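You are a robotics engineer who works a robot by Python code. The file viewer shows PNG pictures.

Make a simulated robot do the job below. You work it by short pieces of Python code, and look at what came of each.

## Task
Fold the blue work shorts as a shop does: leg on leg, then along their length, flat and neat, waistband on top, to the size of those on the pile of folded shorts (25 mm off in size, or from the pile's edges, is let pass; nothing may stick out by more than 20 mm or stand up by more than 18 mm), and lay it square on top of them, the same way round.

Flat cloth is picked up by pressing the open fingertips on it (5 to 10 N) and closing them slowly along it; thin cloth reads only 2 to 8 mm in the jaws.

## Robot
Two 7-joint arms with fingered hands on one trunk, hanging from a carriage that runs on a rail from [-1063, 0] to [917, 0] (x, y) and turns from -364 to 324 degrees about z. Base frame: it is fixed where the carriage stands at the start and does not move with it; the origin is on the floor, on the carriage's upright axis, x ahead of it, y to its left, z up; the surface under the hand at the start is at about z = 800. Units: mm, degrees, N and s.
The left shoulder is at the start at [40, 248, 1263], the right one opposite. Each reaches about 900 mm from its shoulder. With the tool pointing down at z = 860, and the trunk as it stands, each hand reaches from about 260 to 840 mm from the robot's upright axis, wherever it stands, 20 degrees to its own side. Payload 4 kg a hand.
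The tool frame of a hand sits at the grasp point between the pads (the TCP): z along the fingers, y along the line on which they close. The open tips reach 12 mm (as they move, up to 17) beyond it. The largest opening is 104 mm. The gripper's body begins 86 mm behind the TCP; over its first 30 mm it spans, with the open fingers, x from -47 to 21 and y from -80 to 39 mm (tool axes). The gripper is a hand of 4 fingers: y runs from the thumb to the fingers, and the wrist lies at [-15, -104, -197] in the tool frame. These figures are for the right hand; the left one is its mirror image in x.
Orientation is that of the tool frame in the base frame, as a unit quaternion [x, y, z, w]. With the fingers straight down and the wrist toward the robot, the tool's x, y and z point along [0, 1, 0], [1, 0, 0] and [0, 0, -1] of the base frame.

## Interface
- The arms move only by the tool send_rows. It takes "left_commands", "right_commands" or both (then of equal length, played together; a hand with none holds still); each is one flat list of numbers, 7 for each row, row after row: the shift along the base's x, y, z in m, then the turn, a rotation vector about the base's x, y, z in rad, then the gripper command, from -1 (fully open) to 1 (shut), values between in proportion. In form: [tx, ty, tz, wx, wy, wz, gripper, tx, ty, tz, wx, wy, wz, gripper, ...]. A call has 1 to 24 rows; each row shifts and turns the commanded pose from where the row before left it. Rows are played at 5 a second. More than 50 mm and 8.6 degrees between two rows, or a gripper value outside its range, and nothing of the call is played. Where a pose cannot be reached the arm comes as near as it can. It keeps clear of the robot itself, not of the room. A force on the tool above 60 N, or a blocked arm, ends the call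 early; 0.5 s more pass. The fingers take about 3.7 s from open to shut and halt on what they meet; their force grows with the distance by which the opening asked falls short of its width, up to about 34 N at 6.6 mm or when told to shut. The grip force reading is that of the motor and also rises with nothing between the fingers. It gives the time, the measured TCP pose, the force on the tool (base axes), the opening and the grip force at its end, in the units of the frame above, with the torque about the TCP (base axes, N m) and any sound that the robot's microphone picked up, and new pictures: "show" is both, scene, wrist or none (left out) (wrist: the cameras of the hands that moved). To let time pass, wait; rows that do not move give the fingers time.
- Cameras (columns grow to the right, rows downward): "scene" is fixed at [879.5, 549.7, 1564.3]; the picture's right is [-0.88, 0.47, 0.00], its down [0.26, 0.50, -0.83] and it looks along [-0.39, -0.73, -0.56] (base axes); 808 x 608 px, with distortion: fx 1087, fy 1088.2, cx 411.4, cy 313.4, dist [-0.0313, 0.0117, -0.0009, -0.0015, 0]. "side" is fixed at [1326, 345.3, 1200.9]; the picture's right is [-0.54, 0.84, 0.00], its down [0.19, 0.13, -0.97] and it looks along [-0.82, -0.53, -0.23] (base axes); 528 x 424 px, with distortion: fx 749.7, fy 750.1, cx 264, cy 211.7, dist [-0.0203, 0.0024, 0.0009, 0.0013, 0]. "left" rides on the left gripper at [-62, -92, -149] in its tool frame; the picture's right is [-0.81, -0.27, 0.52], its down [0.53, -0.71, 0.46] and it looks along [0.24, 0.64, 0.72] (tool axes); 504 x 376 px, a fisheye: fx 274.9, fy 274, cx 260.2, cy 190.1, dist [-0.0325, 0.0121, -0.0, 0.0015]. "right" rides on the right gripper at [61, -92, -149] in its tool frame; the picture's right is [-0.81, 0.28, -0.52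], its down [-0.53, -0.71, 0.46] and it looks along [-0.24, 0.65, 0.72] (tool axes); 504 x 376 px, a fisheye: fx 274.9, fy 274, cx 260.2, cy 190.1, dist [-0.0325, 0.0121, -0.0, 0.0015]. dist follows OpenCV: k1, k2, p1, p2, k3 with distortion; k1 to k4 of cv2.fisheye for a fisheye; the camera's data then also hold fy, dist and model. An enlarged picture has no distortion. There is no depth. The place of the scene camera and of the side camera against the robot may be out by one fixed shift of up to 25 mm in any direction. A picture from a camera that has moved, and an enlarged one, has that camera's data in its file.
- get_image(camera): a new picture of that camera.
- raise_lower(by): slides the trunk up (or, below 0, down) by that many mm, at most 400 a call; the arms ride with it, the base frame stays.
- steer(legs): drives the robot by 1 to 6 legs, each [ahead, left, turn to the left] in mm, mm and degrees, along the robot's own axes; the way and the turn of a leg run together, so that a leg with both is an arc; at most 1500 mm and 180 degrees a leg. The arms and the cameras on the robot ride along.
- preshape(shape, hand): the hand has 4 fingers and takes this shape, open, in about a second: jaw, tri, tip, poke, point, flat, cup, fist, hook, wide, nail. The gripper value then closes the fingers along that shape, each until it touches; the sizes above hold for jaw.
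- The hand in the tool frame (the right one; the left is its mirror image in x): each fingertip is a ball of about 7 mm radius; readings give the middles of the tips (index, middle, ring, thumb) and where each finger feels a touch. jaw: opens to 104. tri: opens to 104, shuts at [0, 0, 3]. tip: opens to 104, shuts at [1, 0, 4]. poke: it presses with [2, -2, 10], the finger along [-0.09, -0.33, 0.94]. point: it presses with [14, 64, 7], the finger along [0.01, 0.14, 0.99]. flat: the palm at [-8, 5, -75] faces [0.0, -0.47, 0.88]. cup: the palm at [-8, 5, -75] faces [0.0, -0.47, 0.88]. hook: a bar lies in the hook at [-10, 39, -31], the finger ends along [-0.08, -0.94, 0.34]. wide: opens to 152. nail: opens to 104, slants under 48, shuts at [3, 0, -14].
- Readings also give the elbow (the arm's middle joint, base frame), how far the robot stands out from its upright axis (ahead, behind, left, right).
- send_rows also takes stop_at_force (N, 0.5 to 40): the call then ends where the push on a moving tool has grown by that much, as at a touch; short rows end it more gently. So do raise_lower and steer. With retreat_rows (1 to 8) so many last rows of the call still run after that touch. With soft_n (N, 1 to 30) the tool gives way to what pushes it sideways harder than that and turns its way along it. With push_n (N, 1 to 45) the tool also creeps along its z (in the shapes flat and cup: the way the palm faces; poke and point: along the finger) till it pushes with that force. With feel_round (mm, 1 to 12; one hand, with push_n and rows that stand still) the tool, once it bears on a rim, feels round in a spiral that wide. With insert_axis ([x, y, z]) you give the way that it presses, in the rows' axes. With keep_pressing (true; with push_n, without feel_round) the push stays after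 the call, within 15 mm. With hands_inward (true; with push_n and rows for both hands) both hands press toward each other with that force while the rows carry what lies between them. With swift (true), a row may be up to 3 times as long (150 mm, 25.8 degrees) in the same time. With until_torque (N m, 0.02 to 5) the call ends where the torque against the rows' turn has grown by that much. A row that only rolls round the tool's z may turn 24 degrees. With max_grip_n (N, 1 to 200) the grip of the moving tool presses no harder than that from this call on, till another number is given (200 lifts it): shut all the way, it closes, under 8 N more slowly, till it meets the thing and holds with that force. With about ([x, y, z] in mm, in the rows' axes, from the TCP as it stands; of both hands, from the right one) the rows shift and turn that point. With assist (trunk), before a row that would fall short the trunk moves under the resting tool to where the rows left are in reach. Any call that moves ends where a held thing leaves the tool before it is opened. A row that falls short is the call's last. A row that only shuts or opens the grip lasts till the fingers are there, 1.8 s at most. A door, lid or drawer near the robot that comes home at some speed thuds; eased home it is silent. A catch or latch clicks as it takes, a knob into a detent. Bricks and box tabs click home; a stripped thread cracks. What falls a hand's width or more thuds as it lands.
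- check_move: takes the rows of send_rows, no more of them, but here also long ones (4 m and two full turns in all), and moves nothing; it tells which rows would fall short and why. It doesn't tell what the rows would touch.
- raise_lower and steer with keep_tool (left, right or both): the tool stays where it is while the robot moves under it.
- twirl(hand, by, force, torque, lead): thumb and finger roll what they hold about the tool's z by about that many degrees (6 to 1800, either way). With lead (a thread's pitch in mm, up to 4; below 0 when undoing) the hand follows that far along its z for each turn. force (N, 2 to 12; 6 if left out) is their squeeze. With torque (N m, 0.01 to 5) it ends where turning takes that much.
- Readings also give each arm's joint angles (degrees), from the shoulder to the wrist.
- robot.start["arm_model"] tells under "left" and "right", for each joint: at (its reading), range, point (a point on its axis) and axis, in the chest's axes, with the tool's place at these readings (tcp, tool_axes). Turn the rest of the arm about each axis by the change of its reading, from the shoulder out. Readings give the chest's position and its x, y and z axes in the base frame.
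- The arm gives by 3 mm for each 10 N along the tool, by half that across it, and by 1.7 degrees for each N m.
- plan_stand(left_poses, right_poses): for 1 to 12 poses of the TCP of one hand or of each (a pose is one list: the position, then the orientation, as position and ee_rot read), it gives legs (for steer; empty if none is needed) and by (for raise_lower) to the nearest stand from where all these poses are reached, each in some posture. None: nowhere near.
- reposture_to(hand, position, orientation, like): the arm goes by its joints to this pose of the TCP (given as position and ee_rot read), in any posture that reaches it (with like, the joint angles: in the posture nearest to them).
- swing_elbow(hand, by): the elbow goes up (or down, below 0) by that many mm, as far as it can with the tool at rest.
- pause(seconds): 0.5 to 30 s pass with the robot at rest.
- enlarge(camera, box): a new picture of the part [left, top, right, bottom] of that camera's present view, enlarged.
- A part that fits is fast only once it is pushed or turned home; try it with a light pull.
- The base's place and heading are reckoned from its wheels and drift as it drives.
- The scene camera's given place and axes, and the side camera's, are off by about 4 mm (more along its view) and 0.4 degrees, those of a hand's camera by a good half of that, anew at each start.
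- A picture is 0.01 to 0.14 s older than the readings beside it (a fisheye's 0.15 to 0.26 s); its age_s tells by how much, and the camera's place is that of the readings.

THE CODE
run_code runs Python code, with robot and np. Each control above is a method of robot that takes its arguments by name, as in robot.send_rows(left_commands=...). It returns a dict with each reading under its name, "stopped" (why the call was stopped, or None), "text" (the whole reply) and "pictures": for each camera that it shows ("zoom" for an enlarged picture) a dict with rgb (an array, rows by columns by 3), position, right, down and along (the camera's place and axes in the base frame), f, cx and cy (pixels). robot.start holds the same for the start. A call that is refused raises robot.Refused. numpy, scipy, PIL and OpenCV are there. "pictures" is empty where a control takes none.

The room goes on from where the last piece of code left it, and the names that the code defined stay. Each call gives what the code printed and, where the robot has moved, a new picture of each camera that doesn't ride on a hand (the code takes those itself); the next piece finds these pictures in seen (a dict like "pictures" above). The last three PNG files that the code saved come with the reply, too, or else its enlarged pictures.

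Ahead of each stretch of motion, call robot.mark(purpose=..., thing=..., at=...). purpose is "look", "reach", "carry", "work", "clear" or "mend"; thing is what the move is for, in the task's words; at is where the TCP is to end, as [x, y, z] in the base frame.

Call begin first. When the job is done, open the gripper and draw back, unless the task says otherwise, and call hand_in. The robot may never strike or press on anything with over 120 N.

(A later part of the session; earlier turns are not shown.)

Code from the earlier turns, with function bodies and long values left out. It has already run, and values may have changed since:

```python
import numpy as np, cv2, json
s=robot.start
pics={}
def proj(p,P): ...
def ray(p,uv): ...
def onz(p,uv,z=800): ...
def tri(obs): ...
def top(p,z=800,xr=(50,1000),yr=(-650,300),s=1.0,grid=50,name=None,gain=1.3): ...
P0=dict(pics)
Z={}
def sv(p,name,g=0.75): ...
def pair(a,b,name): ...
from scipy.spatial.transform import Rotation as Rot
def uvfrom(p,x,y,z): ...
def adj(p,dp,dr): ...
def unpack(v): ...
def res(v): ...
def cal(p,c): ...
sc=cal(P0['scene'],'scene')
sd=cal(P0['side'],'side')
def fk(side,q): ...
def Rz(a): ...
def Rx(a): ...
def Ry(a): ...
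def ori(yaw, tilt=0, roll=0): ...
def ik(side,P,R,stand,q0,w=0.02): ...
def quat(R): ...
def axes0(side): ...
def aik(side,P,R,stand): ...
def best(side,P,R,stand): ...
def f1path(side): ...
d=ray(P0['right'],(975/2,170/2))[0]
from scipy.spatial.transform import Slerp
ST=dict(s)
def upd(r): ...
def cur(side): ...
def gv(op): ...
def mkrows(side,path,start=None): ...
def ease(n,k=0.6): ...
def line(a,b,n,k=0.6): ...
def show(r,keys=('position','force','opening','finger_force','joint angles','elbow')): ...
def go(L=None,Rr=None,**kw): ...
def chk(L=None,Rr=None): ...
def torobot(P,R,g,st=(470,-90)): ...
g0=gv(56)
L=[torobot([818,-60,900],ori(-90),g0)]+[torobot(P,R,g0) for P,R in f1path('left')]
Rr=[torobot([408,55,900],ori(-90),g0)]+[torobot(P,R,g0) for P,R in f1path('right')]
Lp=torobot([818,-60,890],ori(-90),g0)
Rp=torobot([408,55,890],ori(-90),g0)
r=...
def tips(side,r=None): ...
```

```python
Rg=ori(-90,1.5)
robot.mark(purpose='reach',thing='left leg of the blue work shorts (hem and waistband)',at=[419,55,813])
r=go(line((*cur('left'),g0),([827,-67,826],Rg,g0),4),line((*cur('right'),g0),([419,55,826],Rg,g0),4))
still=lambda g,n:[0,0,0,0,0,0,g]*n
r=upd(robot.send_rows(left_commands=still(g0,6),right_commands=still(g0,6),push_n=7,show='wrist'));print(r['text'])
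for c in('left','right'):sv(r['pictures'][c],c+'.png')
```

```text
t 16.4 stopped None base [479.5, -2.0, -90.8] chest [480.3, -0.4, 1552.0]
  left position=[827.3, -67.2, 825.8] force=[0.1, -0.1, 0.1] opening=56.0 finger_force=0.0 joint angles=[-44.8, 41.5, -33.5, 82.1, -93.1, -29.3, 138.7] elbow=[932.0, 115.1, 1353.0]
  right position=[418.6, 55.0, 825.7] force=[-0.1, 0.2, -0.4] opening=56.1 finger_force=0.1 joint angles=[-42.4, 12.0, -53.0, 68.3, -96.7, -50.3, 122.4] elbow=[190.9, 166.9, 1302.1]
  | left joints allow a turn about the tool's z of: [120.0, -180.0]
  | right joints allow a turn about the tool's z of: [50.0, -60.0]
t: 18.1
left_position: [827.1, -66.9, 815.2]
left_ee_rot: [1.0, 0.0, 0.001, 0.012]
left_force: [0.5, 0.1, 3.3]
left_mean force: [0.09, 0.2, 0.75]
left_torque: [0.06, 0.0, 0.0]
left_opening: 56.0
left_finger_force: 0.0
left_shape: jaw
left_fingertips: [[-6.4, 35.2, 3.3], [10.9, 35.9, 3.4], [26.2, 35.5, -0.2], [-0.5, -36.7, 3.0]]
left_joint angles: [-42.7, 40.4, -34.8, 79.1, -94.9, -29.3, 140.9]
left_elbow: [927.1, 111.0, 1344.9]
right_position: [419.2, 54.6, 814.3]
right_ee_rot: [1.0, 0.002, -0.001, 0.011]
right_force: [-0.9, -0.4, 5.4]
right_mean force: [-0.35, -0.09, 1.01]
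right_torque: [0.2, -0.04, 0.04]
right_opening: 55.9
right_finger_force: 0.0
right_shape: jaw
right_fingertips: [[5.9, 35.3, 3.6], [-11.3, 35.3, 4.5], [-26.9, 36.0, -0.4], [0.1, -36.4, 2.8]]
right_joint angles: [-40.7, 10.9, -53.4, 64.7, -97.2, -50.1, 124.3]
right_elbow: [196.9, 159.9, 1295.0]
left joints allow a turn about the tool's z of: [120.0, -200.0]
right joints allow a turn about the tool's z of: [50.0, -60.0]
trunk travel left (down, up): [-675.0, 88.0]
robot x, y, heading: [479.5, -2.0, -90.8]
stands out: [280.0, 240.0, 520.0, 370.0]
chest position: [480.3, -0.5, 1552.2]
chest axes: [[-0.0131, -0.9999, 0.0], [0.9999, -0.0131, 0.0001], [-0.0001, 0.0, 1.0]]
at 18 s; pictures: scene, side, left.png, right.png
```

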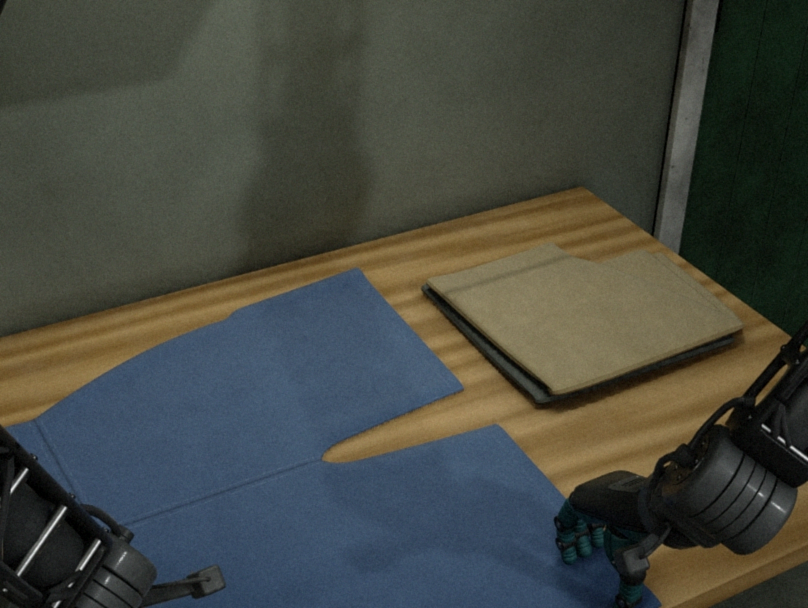

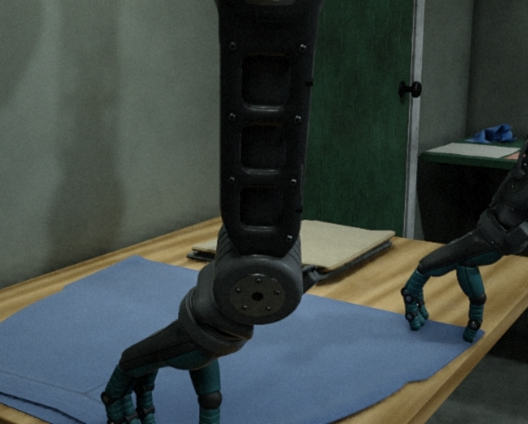

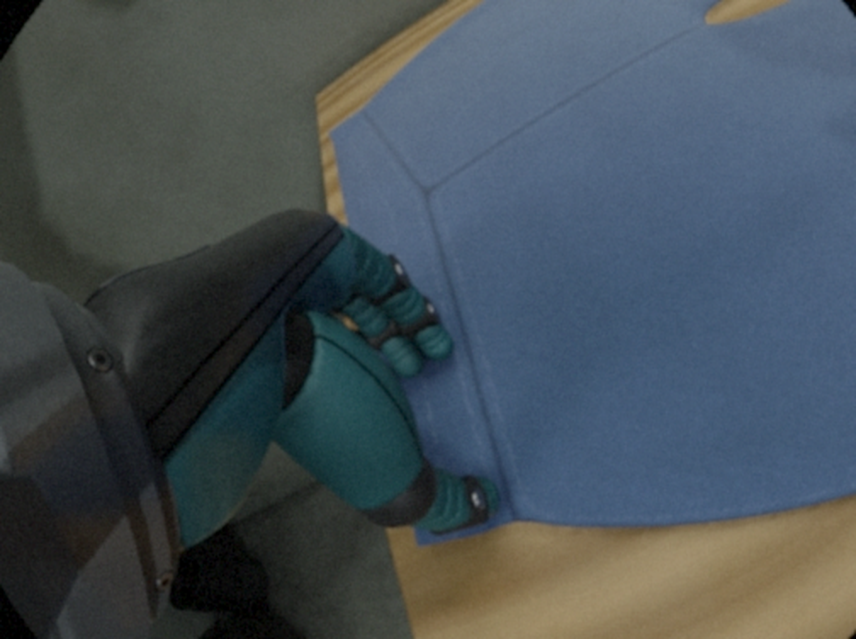

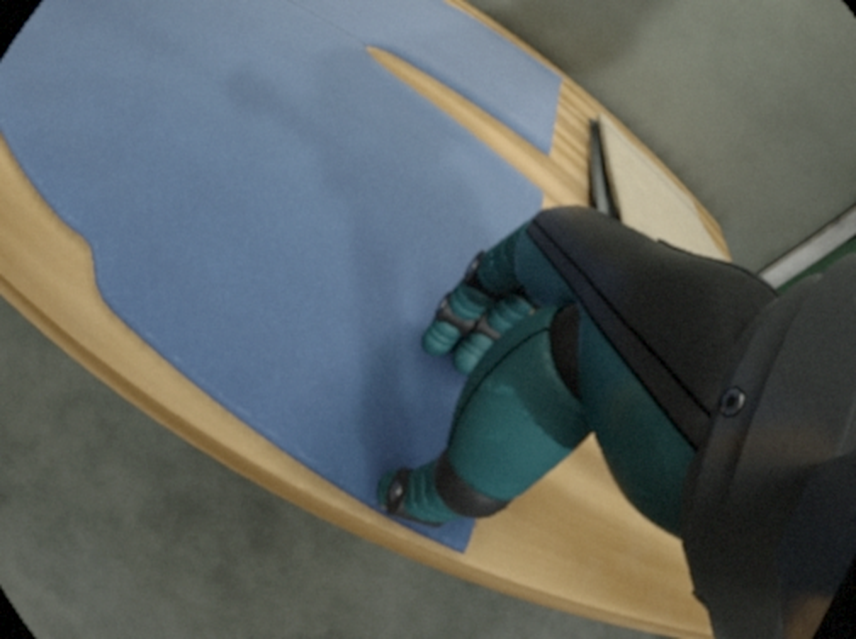

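```python
def pinchrows(dtilt,shift,g_from,npress=4,nclose=12,nend=3):
    rows=[]
    for i in range(npress):rows+=[0,0,0]+list(np.array(dtilt)/2 if i<2 else np.zeros(3))+[g_from]
    for i in range(nclose):rows+=list(np.array(shift)/1000/nclose)+[0,0,0,g_from+(1-g_from)*(i+1)/nclose]
    rows+=[0,0,0,0,0,0,1]*nend
    return [float(x) for x in rows]
def dt(a): return Rot.from_matrix(ori(-90,a)@ori(-90).T).as_rotvec()
robot.mark(purpose='reach',thing='left leg of the blue work shorts (pinch its side edge)',at=[419,33,813])
r=upd(robot.send_rows(left_commands=pinchrows(dt(-0.6),[0,-22,0],g0),right_commands=pinchrows(dt(-1.1),[0,-22,0],g0),push_n=8,show='wrist'));print(r['text'])
for c in('left','right'):sv(r['pictures'][c],c+'.png')
sv(robot.enlarge(camera='side',box=[360,260,520,380])['pictures']['zoom'],'z.png')
```

```text
t: 22.4
left_position: [826.5, -86.8, 814.1]
left_ee_rot: [1.0, 0.0, -0.001, 0.008]
left_force: [-1.4, 2.0, 8.7]
left_mean force: [-0.52, 2.07, 8.98]
left_torque: [-0.1, 0.05, -0.05]
left_opening: 9.4
left_finger_force: 34.9
left_shape: jaw
left_fingertips: [[-6.3, 12.5, 2.8], [10.8, 11.8, 3.3], [26.9, 7.6, -0.2], [-3.3, -4.1, 0.7]]
left_joint angles: [-41.4, 40.2, -33.4, 79.9, -91.7, -26.5, 137.4]
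left_elbow: [927.0, 106.1, 1341.0]
right_position: [421.2, 33.4, 813.5]
right_ee_rot: [1.0, 0.003, 0.003, 0.006]
right_force: [0.9, 1.0, 9.3]
right_mean force: [1.43, 1.44, 8.59]
right_torque: [-0.07, -0.04, 0.02]
right_opening: 7.3
right_finger_force: 34.1
right_shape: jaw
right_fingertips: [[6.2, 11.9, 3.2], [-10.8, 11.1, 2.6], [-27.8, 6.8, -0.7], [2.1, -1.1, -1.8]]
right_joint angles: [-40.0, 11.2, -51.9, 67.5, -94.5, -47.4, 120.8]
right_elbow: [194.8, 157.0, 1293.0]
left joints allow a turn about the tool's z of: [70.0, -220.0]
right joints allow a turn about the tool's z of: [50.0, -60.0]
trunk travel left (down, up): [-675.0, 88.0]
robot x, y, heading: [479.4, -2.0, -90.8]
stands out: [280.0, 230.0, 520.0, 370.0]
chest position: [480.4, -0.2, 1552.0]
chest axes: [[-0.0131, -0.9999, -0.0004], [0.9999, -0.0131, 0.0002], [-0.0002, -0.0004, 1.0]]
at 22 s; pictures: scene, side, left.png, right.png, z.png
```

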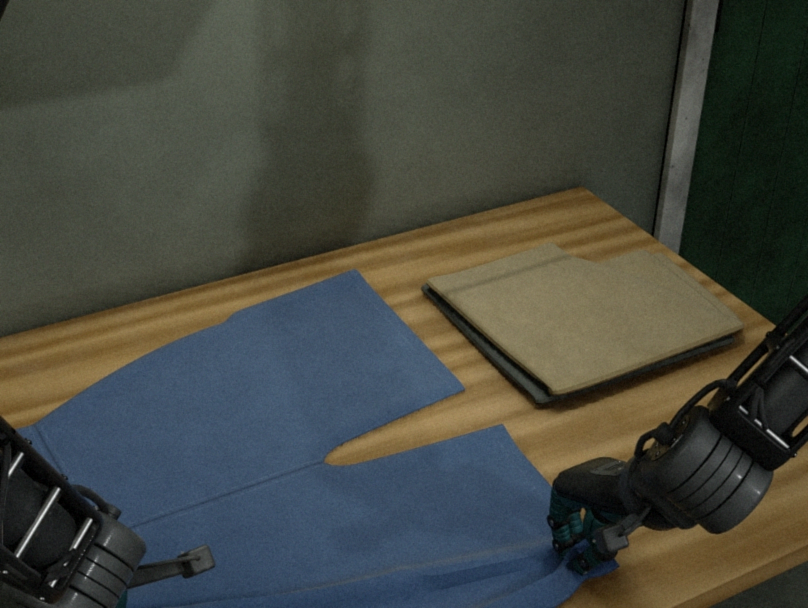

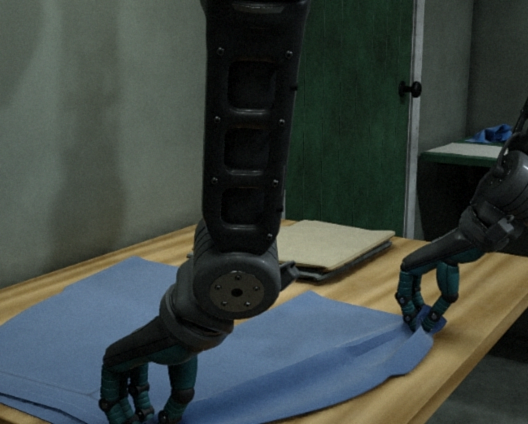

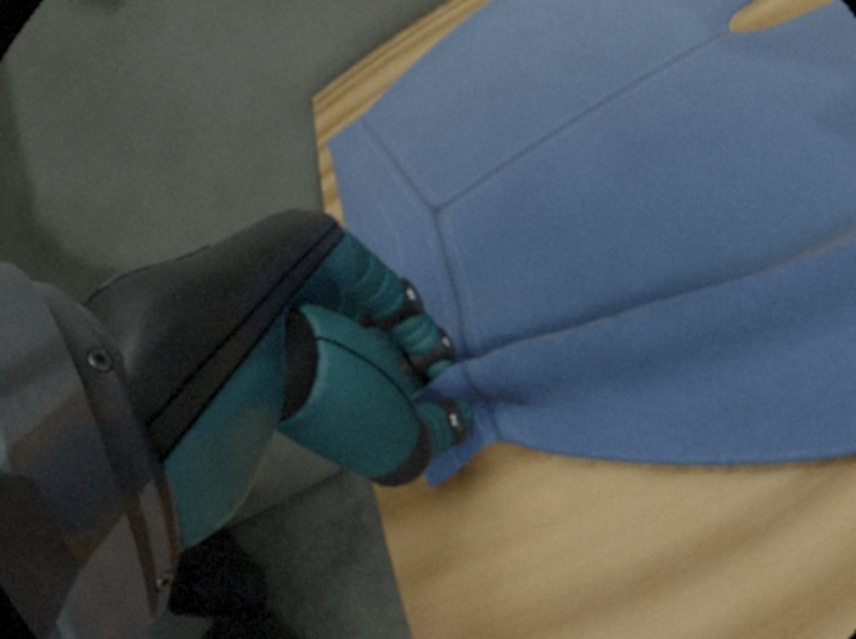

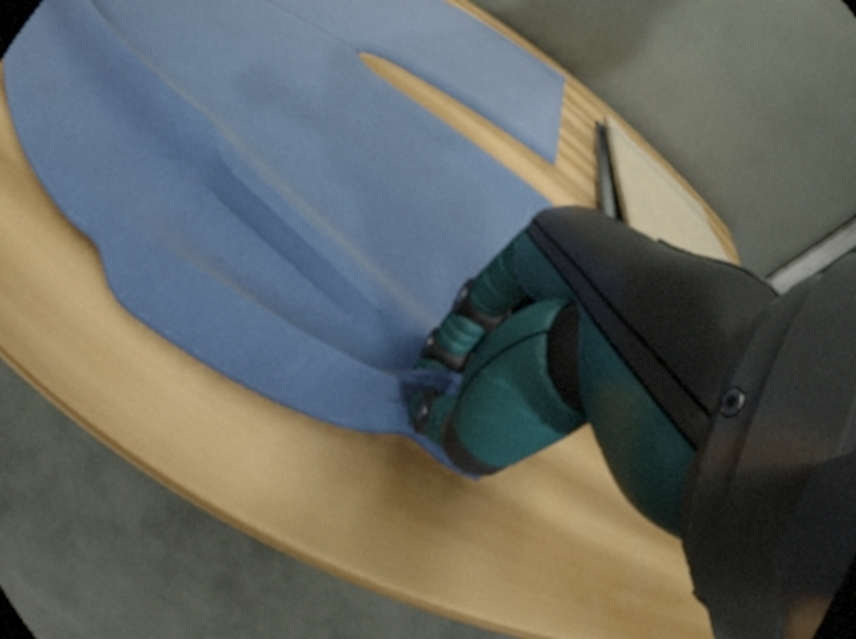

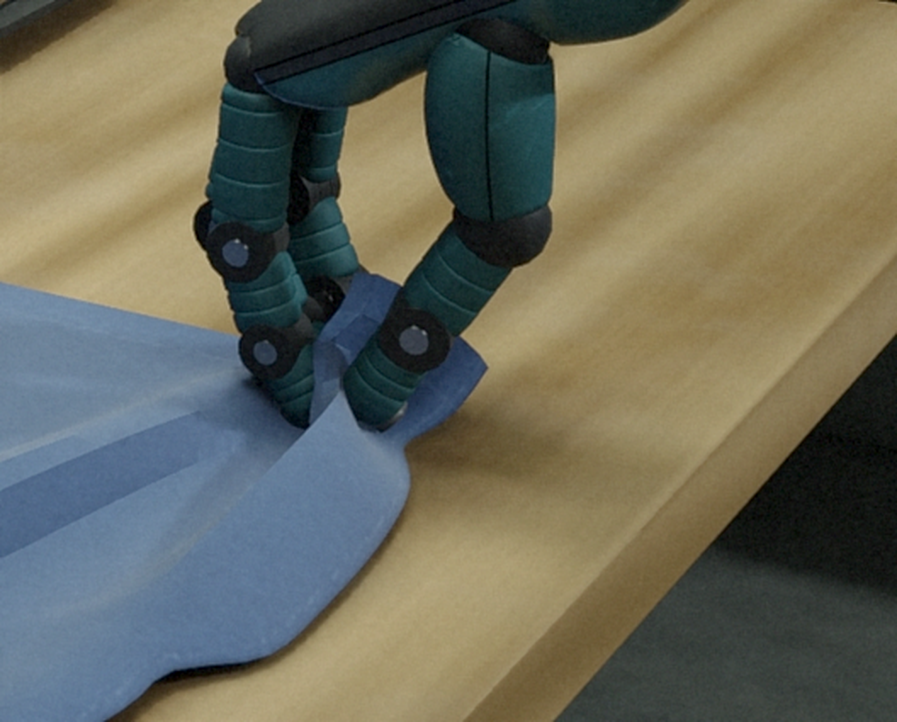

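```python
from scipy.interpolate import CubicSpline
top(cal(seen['scene'],'scene'),z=808,xr=(330,890),yr=(-600,120),s=1.4,name='a.png',gain=1.5)
def arcpath(side,yend,zend,uv,n,tilt_end,x_end=None,k=0.5):
    P,R=cur(side);y0=P[1];z0=P[2]
    yf=(y0+yend)/2;Rad=(y0-yend)/2
    uv=np.array(uv);d=np.r_[0,np.cumsum(np.linalg.norm(np.diff(uv[:,:2],axis=0),axis=1))];cs=CubicSpline(d/d[-1],uv)
    out=[]
    for t in ease(n,k):
        u,v,tl=cs(t);x=P[0] if x_end is None else P[0]+(x_end-P[0])*t
        out.append((np.array([x,yf+u*Rad,z0+v*Rad]),ori(-90,tl),1.0))
    return out
UV=[(1,0,.6),(.93,.3,2),(.72,.62,2),(.4,.85,0),(.05,.93,-5),(-.25,.80,-13),(-.55,.56,-23),(-.8,.34,-32)]
Lf=arcpath('left',-342,0,UV,23,0);Rf=arcpath('right',-440,0,UV,23,0)
print(np.array([p for p,_,_ in Rf]));print(np.array([p for p,_,_ in Lf])[[5,11,14,22]])
chk(Lf+[([826,-342,838],ori(-90,-40),1)],Rf+[([421,-440,838],ori(-90,-40),1)])
```

```text
[[ 421.2   32.1  827.9]
 [ 421.2   29.1  845.2]
 [ 421.2   24.   864.9]
 [ 421.2   16.1  886.3]
 [ 421.2    5.1  908.8]
 [ 421.2   -9.3  931.6]
 [ 421.2  -27.   953.9]
 [ 421.2  -48.   974.7]
 [ 421.2  -72.2  993.5]
 [ 421.2  -99.3 1010. ]
 [ 421.2 -129.2 1023.6]
 [ 421.2 -160.6 1032.5]
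 [ 421.2 -192.  1033.6]
 [ 421.2 -221.9 1025.4]
 [ 421.2 -249.7 1011.1]
 [ 421.2 -274.9  994.2]
 [ 421.2 -297.5  976.8]
 [ 421.2 -317.9  959.7]
 [ 421.2 -336.4  943.4]
 [ 421.2 -353.2  928.4]
 [ 421.2 -368.3  914.9]
 [ 421.2 -381.5  903.4]
 [ 421.2 -392.7  894. ]]
[[ 826.5 -109.8  877.8]
 [ 826.5 -191.4  932.1]
 [ 826.5 -239.4  920.6]
 [ 826.5 -316.5  857.5]]
right hand would fall short: row 24 (row 24: the arm is stretched; short by 13.0 mm and 1.0 degrees; the last pose is in reach with the trunk moved by -100.0 mm; with assist the robot looks for a place from which the rows are in reach)
left fingertips at the last pose, as now bent (base frame): [[820.0, -352.0, 825.0], [837.0, -351.0, 826.0], [853.0, -350.0, 831.0], [823.0, -341.0, 838.0]]
right fingertips at the last pose, as now bent (base frame): [[425.0, -447.0, 824.0], [408.0, -447.0, 826.0], [391.0, -446.0, 831.0], [421.0, -440.0, 836.0]]
at 22 s; pictures: scene, side, a.png
```

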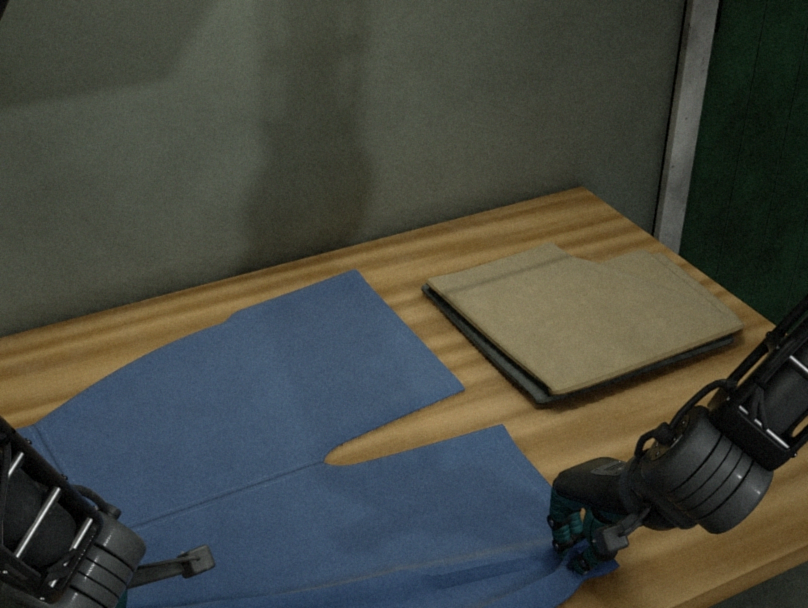

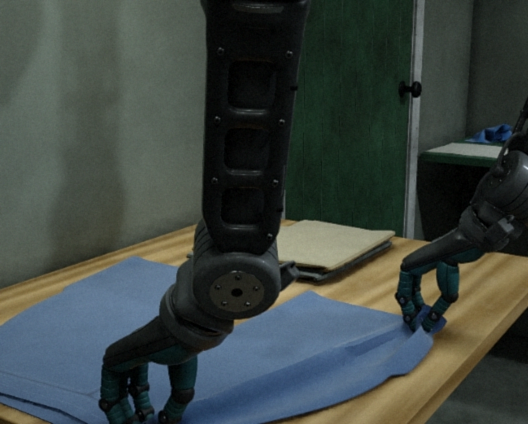

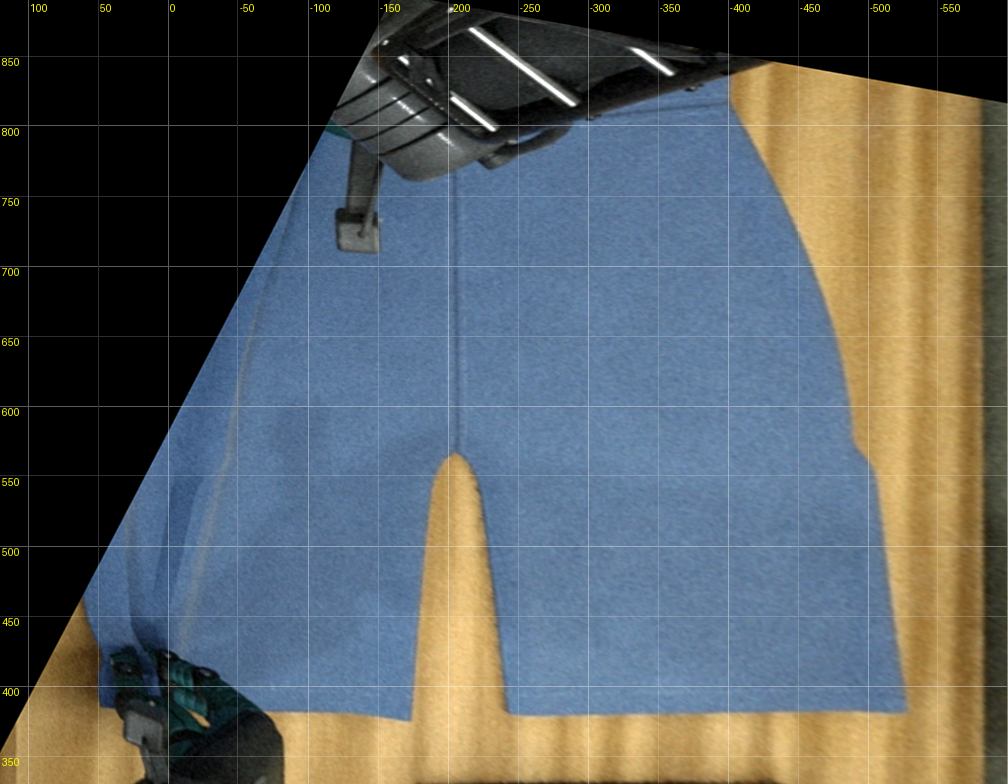

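```python
robot.mark(purpose='work',thing='blue work shorts: fold leg on leg',at=[421,-393,894])
r=go(Lf,Rf,show='wrist')
for c in('left','right'):sv(r['pictures'][c],c+'.png')
```

```text
t 27.6 stopped None base [479.5, -2.0, -90.8] chest [480.2, -0.5, 1553.0]
  left position=[827.5, -317.5, 855.1] force=[-1.1, 0.1, 0.0] opening=4.5 finger_force=34.2 joint angles=[10.1, 47.9, -56.8, 76.8, 42.5, -45.1, 32.9] elbow=[951.1, -105.1, 1323.0]
  right position=[419.4, -393.1, 891.0] force=[0.4, 0.0, -0.5] opening=3.6 finger_force=34.2 joint angles=[14.3, 5.5, -42.5, 65.6, 10.5, -69.6, 37.3] elbow=[219.9, -139.2, 1243.9]
  | left joints allow a turn about the tool's z of: [70.0, -110.0]
  | right joints allow a turn about the tool's z of: [50.0, -80.0]
at 28 s; pictures: scene, side, left.png, right.png
```

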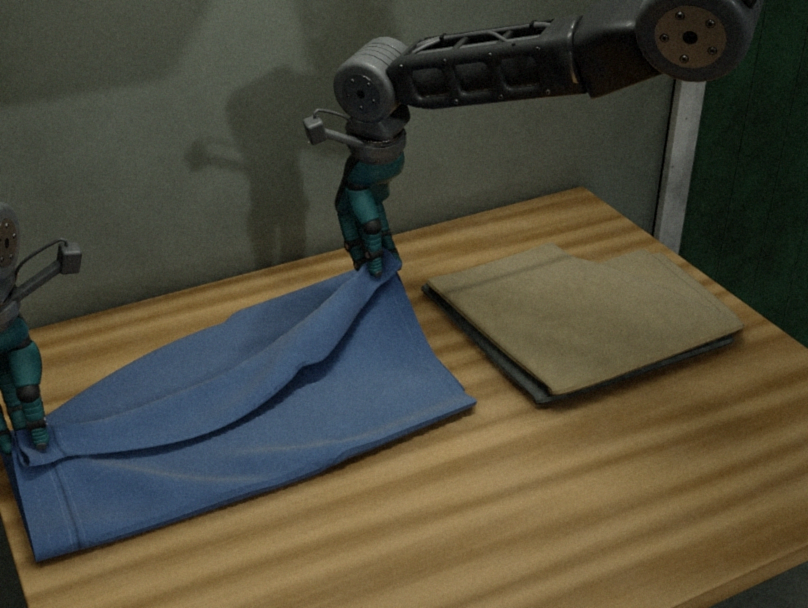

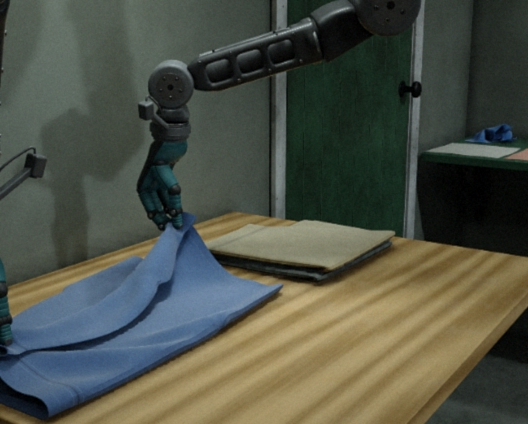

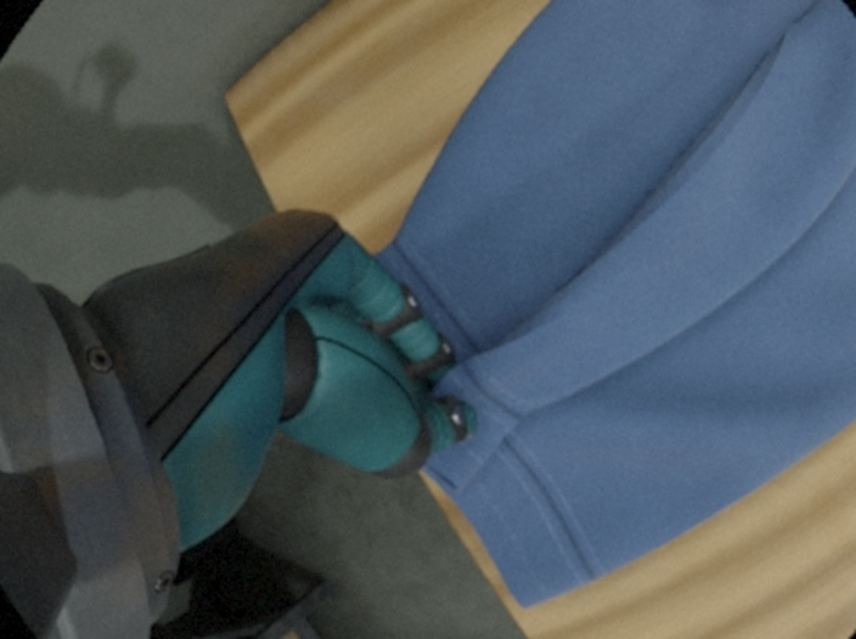

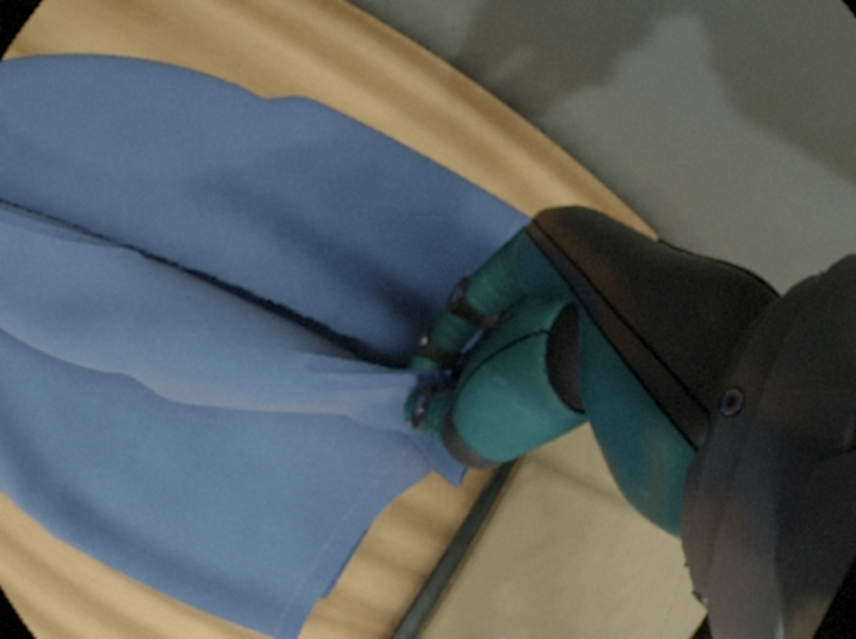

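```python
sv(robot.enlarge(camera='scene',box=[0,220,490,590])['pictures']['zoom'],'a.png')
sv(robot.enlarge(camera='side',box=[0,190,300,424])['pictures']['zoom'],'b.png')
top(cal(seen['scene'],'scene'),z=808,xr=(330,890),yr=(-600,-100),s=1.6,name='c.png',gain=1.5)
```

```text
at 29 s; pictures: a.png, b.png, c.png
```

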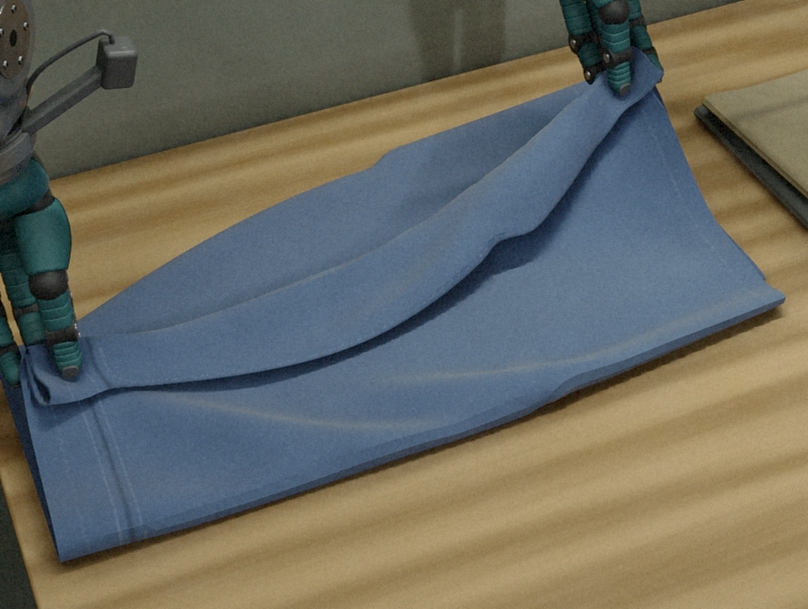

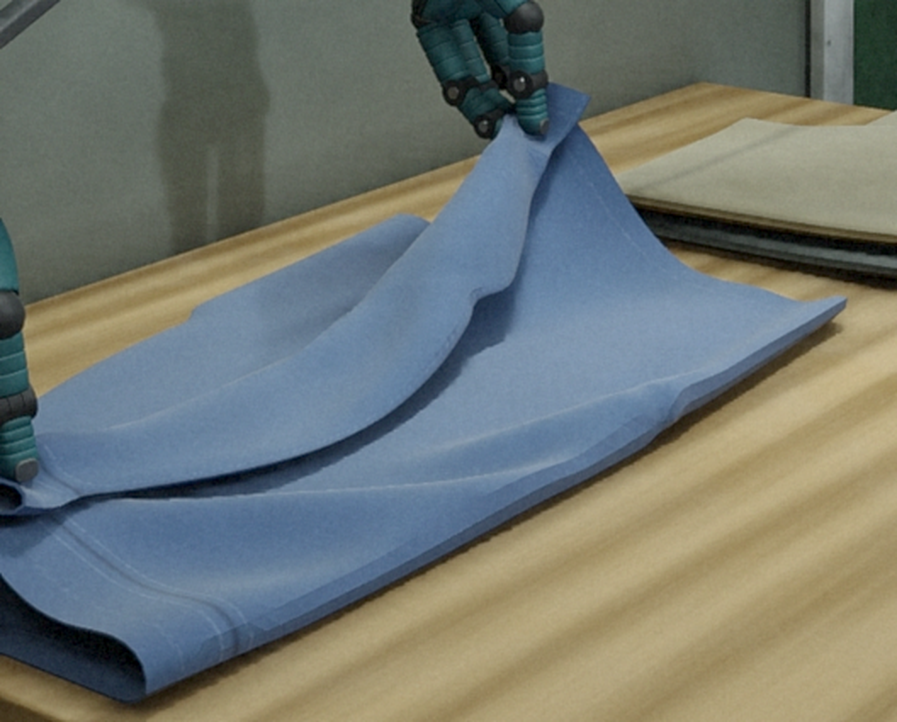

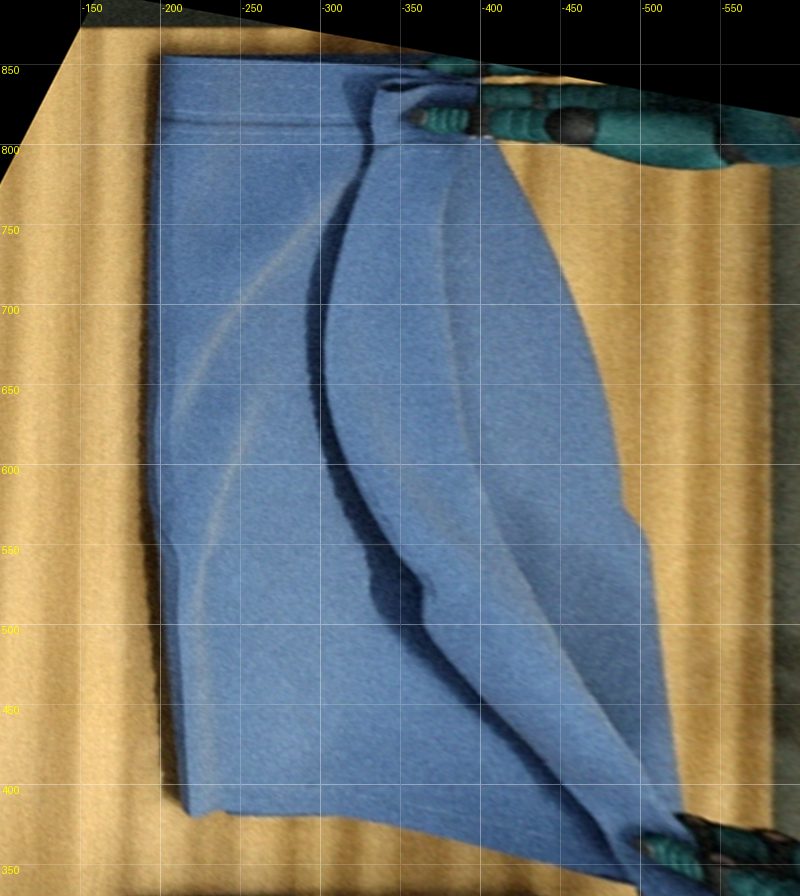

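```python
robot.mark(purpose='work',thing='blue work shorts: fold leg on leg',at=[420,-446,838])
r=upd(robot.raise_lower(by=-100,keep_tool='both'));show(r)
Lf=line((*cur('left'),1),([828,-346,837],ori(-90,-42),1),6);Rf=line((*cur('right'),1),([419,-446,838],ori(-90,-42),1),6)
c=chk(Lf,Rf)
if 'every row' in c['text']:
    r=go(Lf,Rf,show='wrist')
    sv(robot.enlarge(camera='scene',box=[0,220,490,590])['pictures']['zoom'],'a.png')
    sv(robot.enlarge(camera='side',box=[0,190,300,424])['pictures']['zoom'],'b.png')
    top(cal(robot.get_image(camera='scene')['pictures']['scene'],'scene'),z=808,xr=(330,890),yr=(-600,-100),s=1.6,name='c.png',gain=1.5)
```

```text
t 30.6 stopped None base [479.5, -2.0, -90.8] chest [480.3, -0.3, 1453.3]
  left position=[827.2, -317.8, 855.6] force=[-0.9, 0.2, 0.0] opening=4.5 finger_force=34.1 joint angles=[9.4, 61.6, -54.4, 98.8, 44.8, -54.1, 40.4] elbow=[1001.0, -94.1, 1282.0]
  right position=[419.0, -392.7, 891.3] force=[0.3, 0.0, -0.7] opening=3.6 finger_force=34.0 joint angles=[12.7, 10.2, -40.9, 86.9, 12.7, -86.8, 38.8] elbow=[193.0, -129.8, 1143.1]
every row is in reach
left fingertips at the last pose, as now bent (base frame): [[822.0, -354.0, 825.0], [838.0, -352.0, 828.0], [855.0, -351.0, 833.0], [825.0, -343.0, 839.0]]
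right fingertips at the last pose, as now bent (base frame): [[426.0, -454.0, 826.0], [408.0, -451.0, 829.0], [391.0, -450.0, 834.0], [421.0, -447.0, 838.0]]
t 32.5 stopped None base [479.5, -2.0, -90.8] chest [480.3, -0.4, 1452.1]
  left position=[828.1, -346.1, 836.5] force=[-0.9, 0.4, 0.4] opening=4.5 finger_force=33.6 joint angles=[18.2, 51.6, -55.4, 83.0, 54.5, -64.1, 28.0] elbow=[965.0, -133.1, 1247.0]
  right position=[419.0, -446.2, 837.5] force=[0.4, 0.3, -0.3] opening=3.6 finger_force=33.7 joint angles=[28.3, 1.4, -41.5, 52.2, 22.7, -78.4, 30.5] elbow=[242.0, -212.2, 1176.9]
  | left joints allow a turn about the tool's z of: [80.0, -110.0]
  | right joints allow a turn about the tool's z of: [40.0, -50.0]
at 33 s; pictures: scene, side, a.png, b.png, c.png
```

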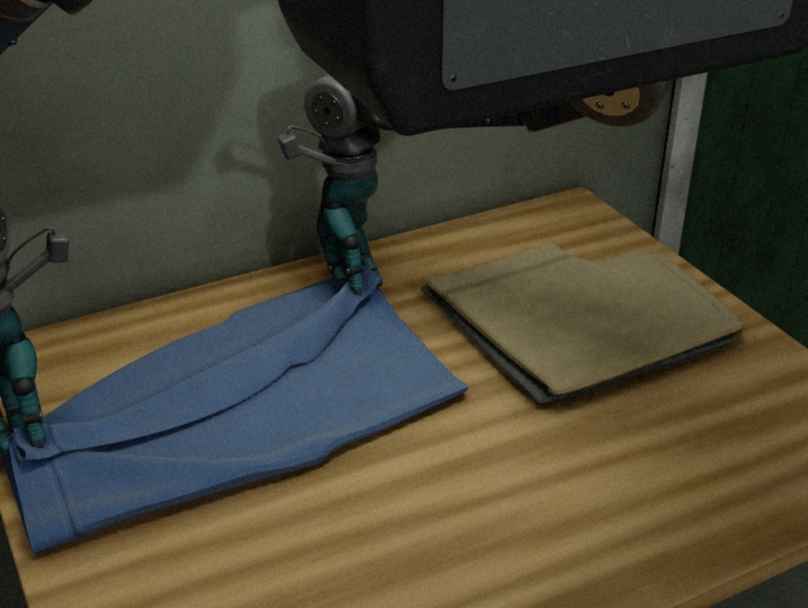

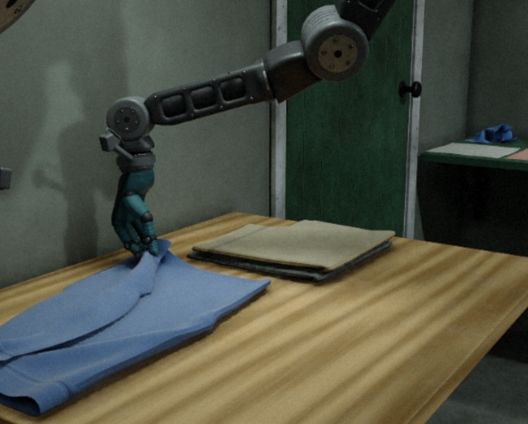

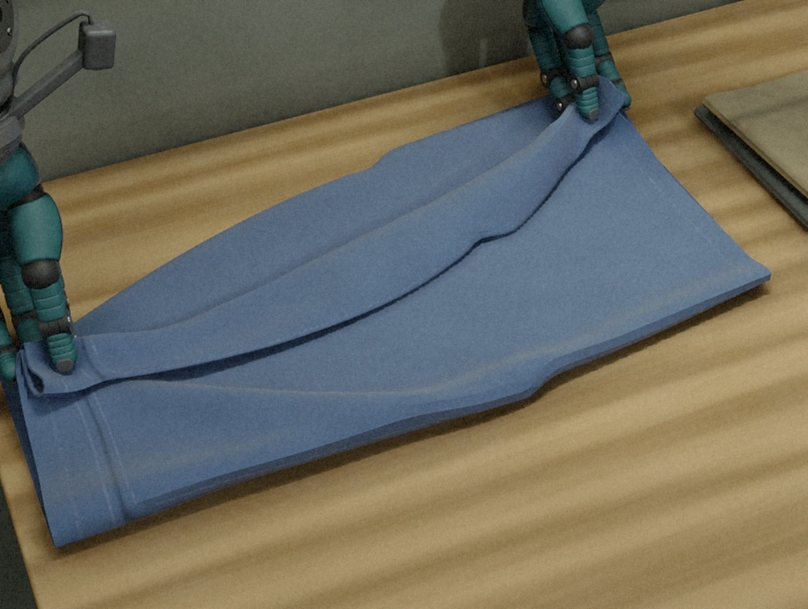

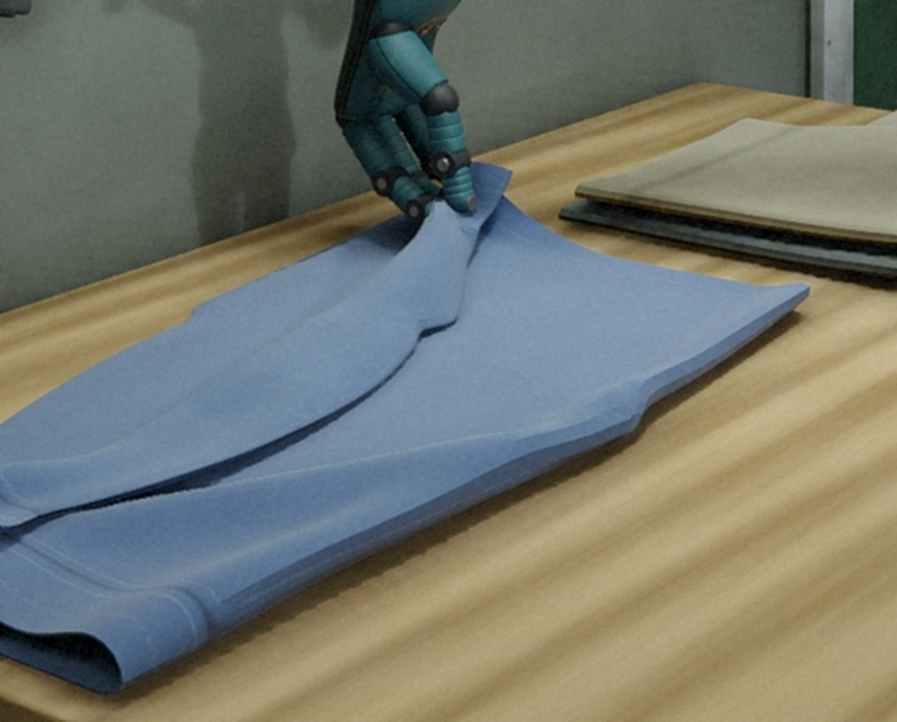

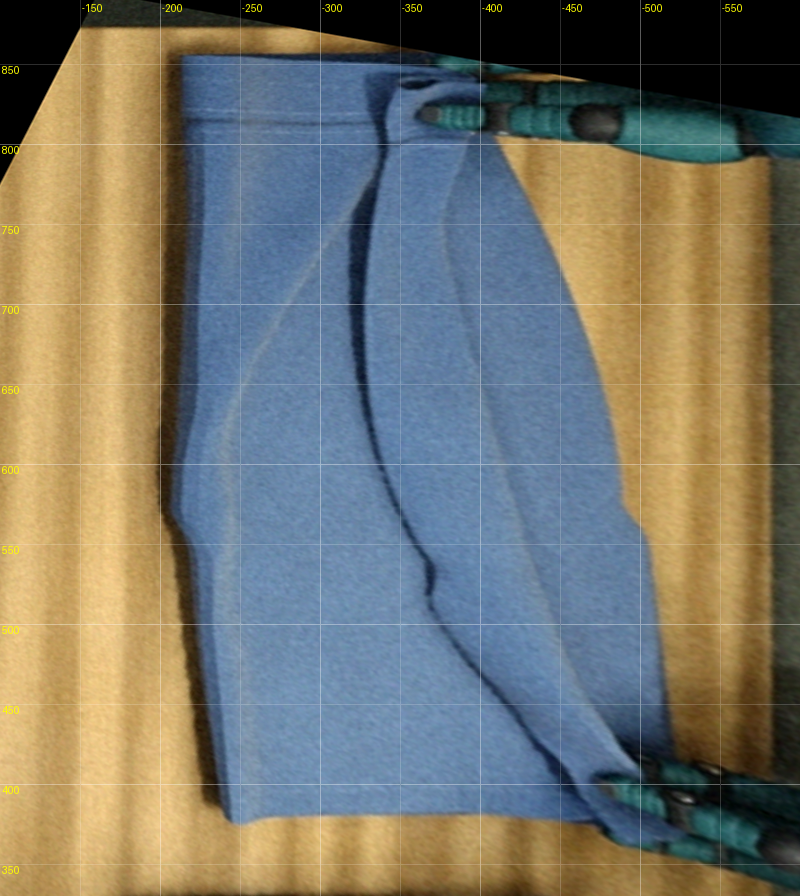

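```python
def relpath(side,dy):
    P,R=cur(side);o=[]
    o.append((P+[0,dy/2,0],ori(-90,-42),1));o.append((P+[0,dy,0],ori(-90,-42),1))
    P=P+[0,dy,0]
    for i in range(1,9):o.append((P+np.array([0,4,13])*i/8,ori(-90,-42),gv(48*i/8)))
    o+=line(o[-1],(P+[0,-25,50],ori(-90,-28),gv(56)),5,k=0.2)
    o+=line(o[-1],(P+[0,-25,100],ori(-90,-10),gv(56)),4,k=0.2)
    return o
Lf=relpath('left',-3);Rf=relpath('right',-10)
c=chk(Lf,Rf)
if 'every row' in c['text']:
    robot.mark(purpose='clear',thing='blue work shorts, folded leg on leg',at=Rf[-1][0].round().tolist())
    r=go(Lf,Rf,show='wrist')
    sv(robot.enlarge(camera='scene',box=[0,220,490,590])['pictures']['zoom'],'a.png')
    sv(robot.enlarge(camera='side',box=[0,190,300,424])['pictures']['zoom'],'b.png')
    top(cal(robot.get_image(camera='scene')['pictures']['scene'],'scene'),z=808,xr=(330,890),yr=(-600,-100),s=1.6,name='c.png',gain=1.5)
```

```text
every row is in reach
left fingertips at the last pose, as now bent (base frame): [[822.0, -387.0, 930.0], [838.0, -384.0, 932.0], [855.0, -381.0, 935.0], [825.0, -370.0, 936.0]]
right fingertips at the last pose, as now bent (base frame): [[426.0, -494.0, 931.0], [408.0, -490.0, 933.0], [391.0, -486.0, 937.0], [421.0, -481.0, 938.0]]
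t 37.1 stopped None base [479.5, -2.0, -90.8] chest [480.3, -0.5, 1452.1]
  left position=[828.1, -374.5, 936.9] force=[-0.2, -0.1, 0.2] opening=55.4 finger_force=0.0 joint angles=[2.3, 73.0, -46.7, 114.7, 25.0, -44.0, 59.8] elbow=[1030.9, -72.9, 1336.0]
  right position=[418.8, -481.3, 938.2] force=[-0.8, -0.1, -0.2] opening=54.5 finger_force=0.0 joint angles=[16.5, 14.4, -44.8, 92.8, 2.7, -74.9, 45.4] elbow=[169.8, -148.0, 1152.0]
  | left joints allow a turn about the tool's z of: [20.0, -130.0]
  | right joints allow a turn about the tool's z of: [70.0, -140.0]
at 37 s; pictures: scene, side, a.png, b.png, c.png
```

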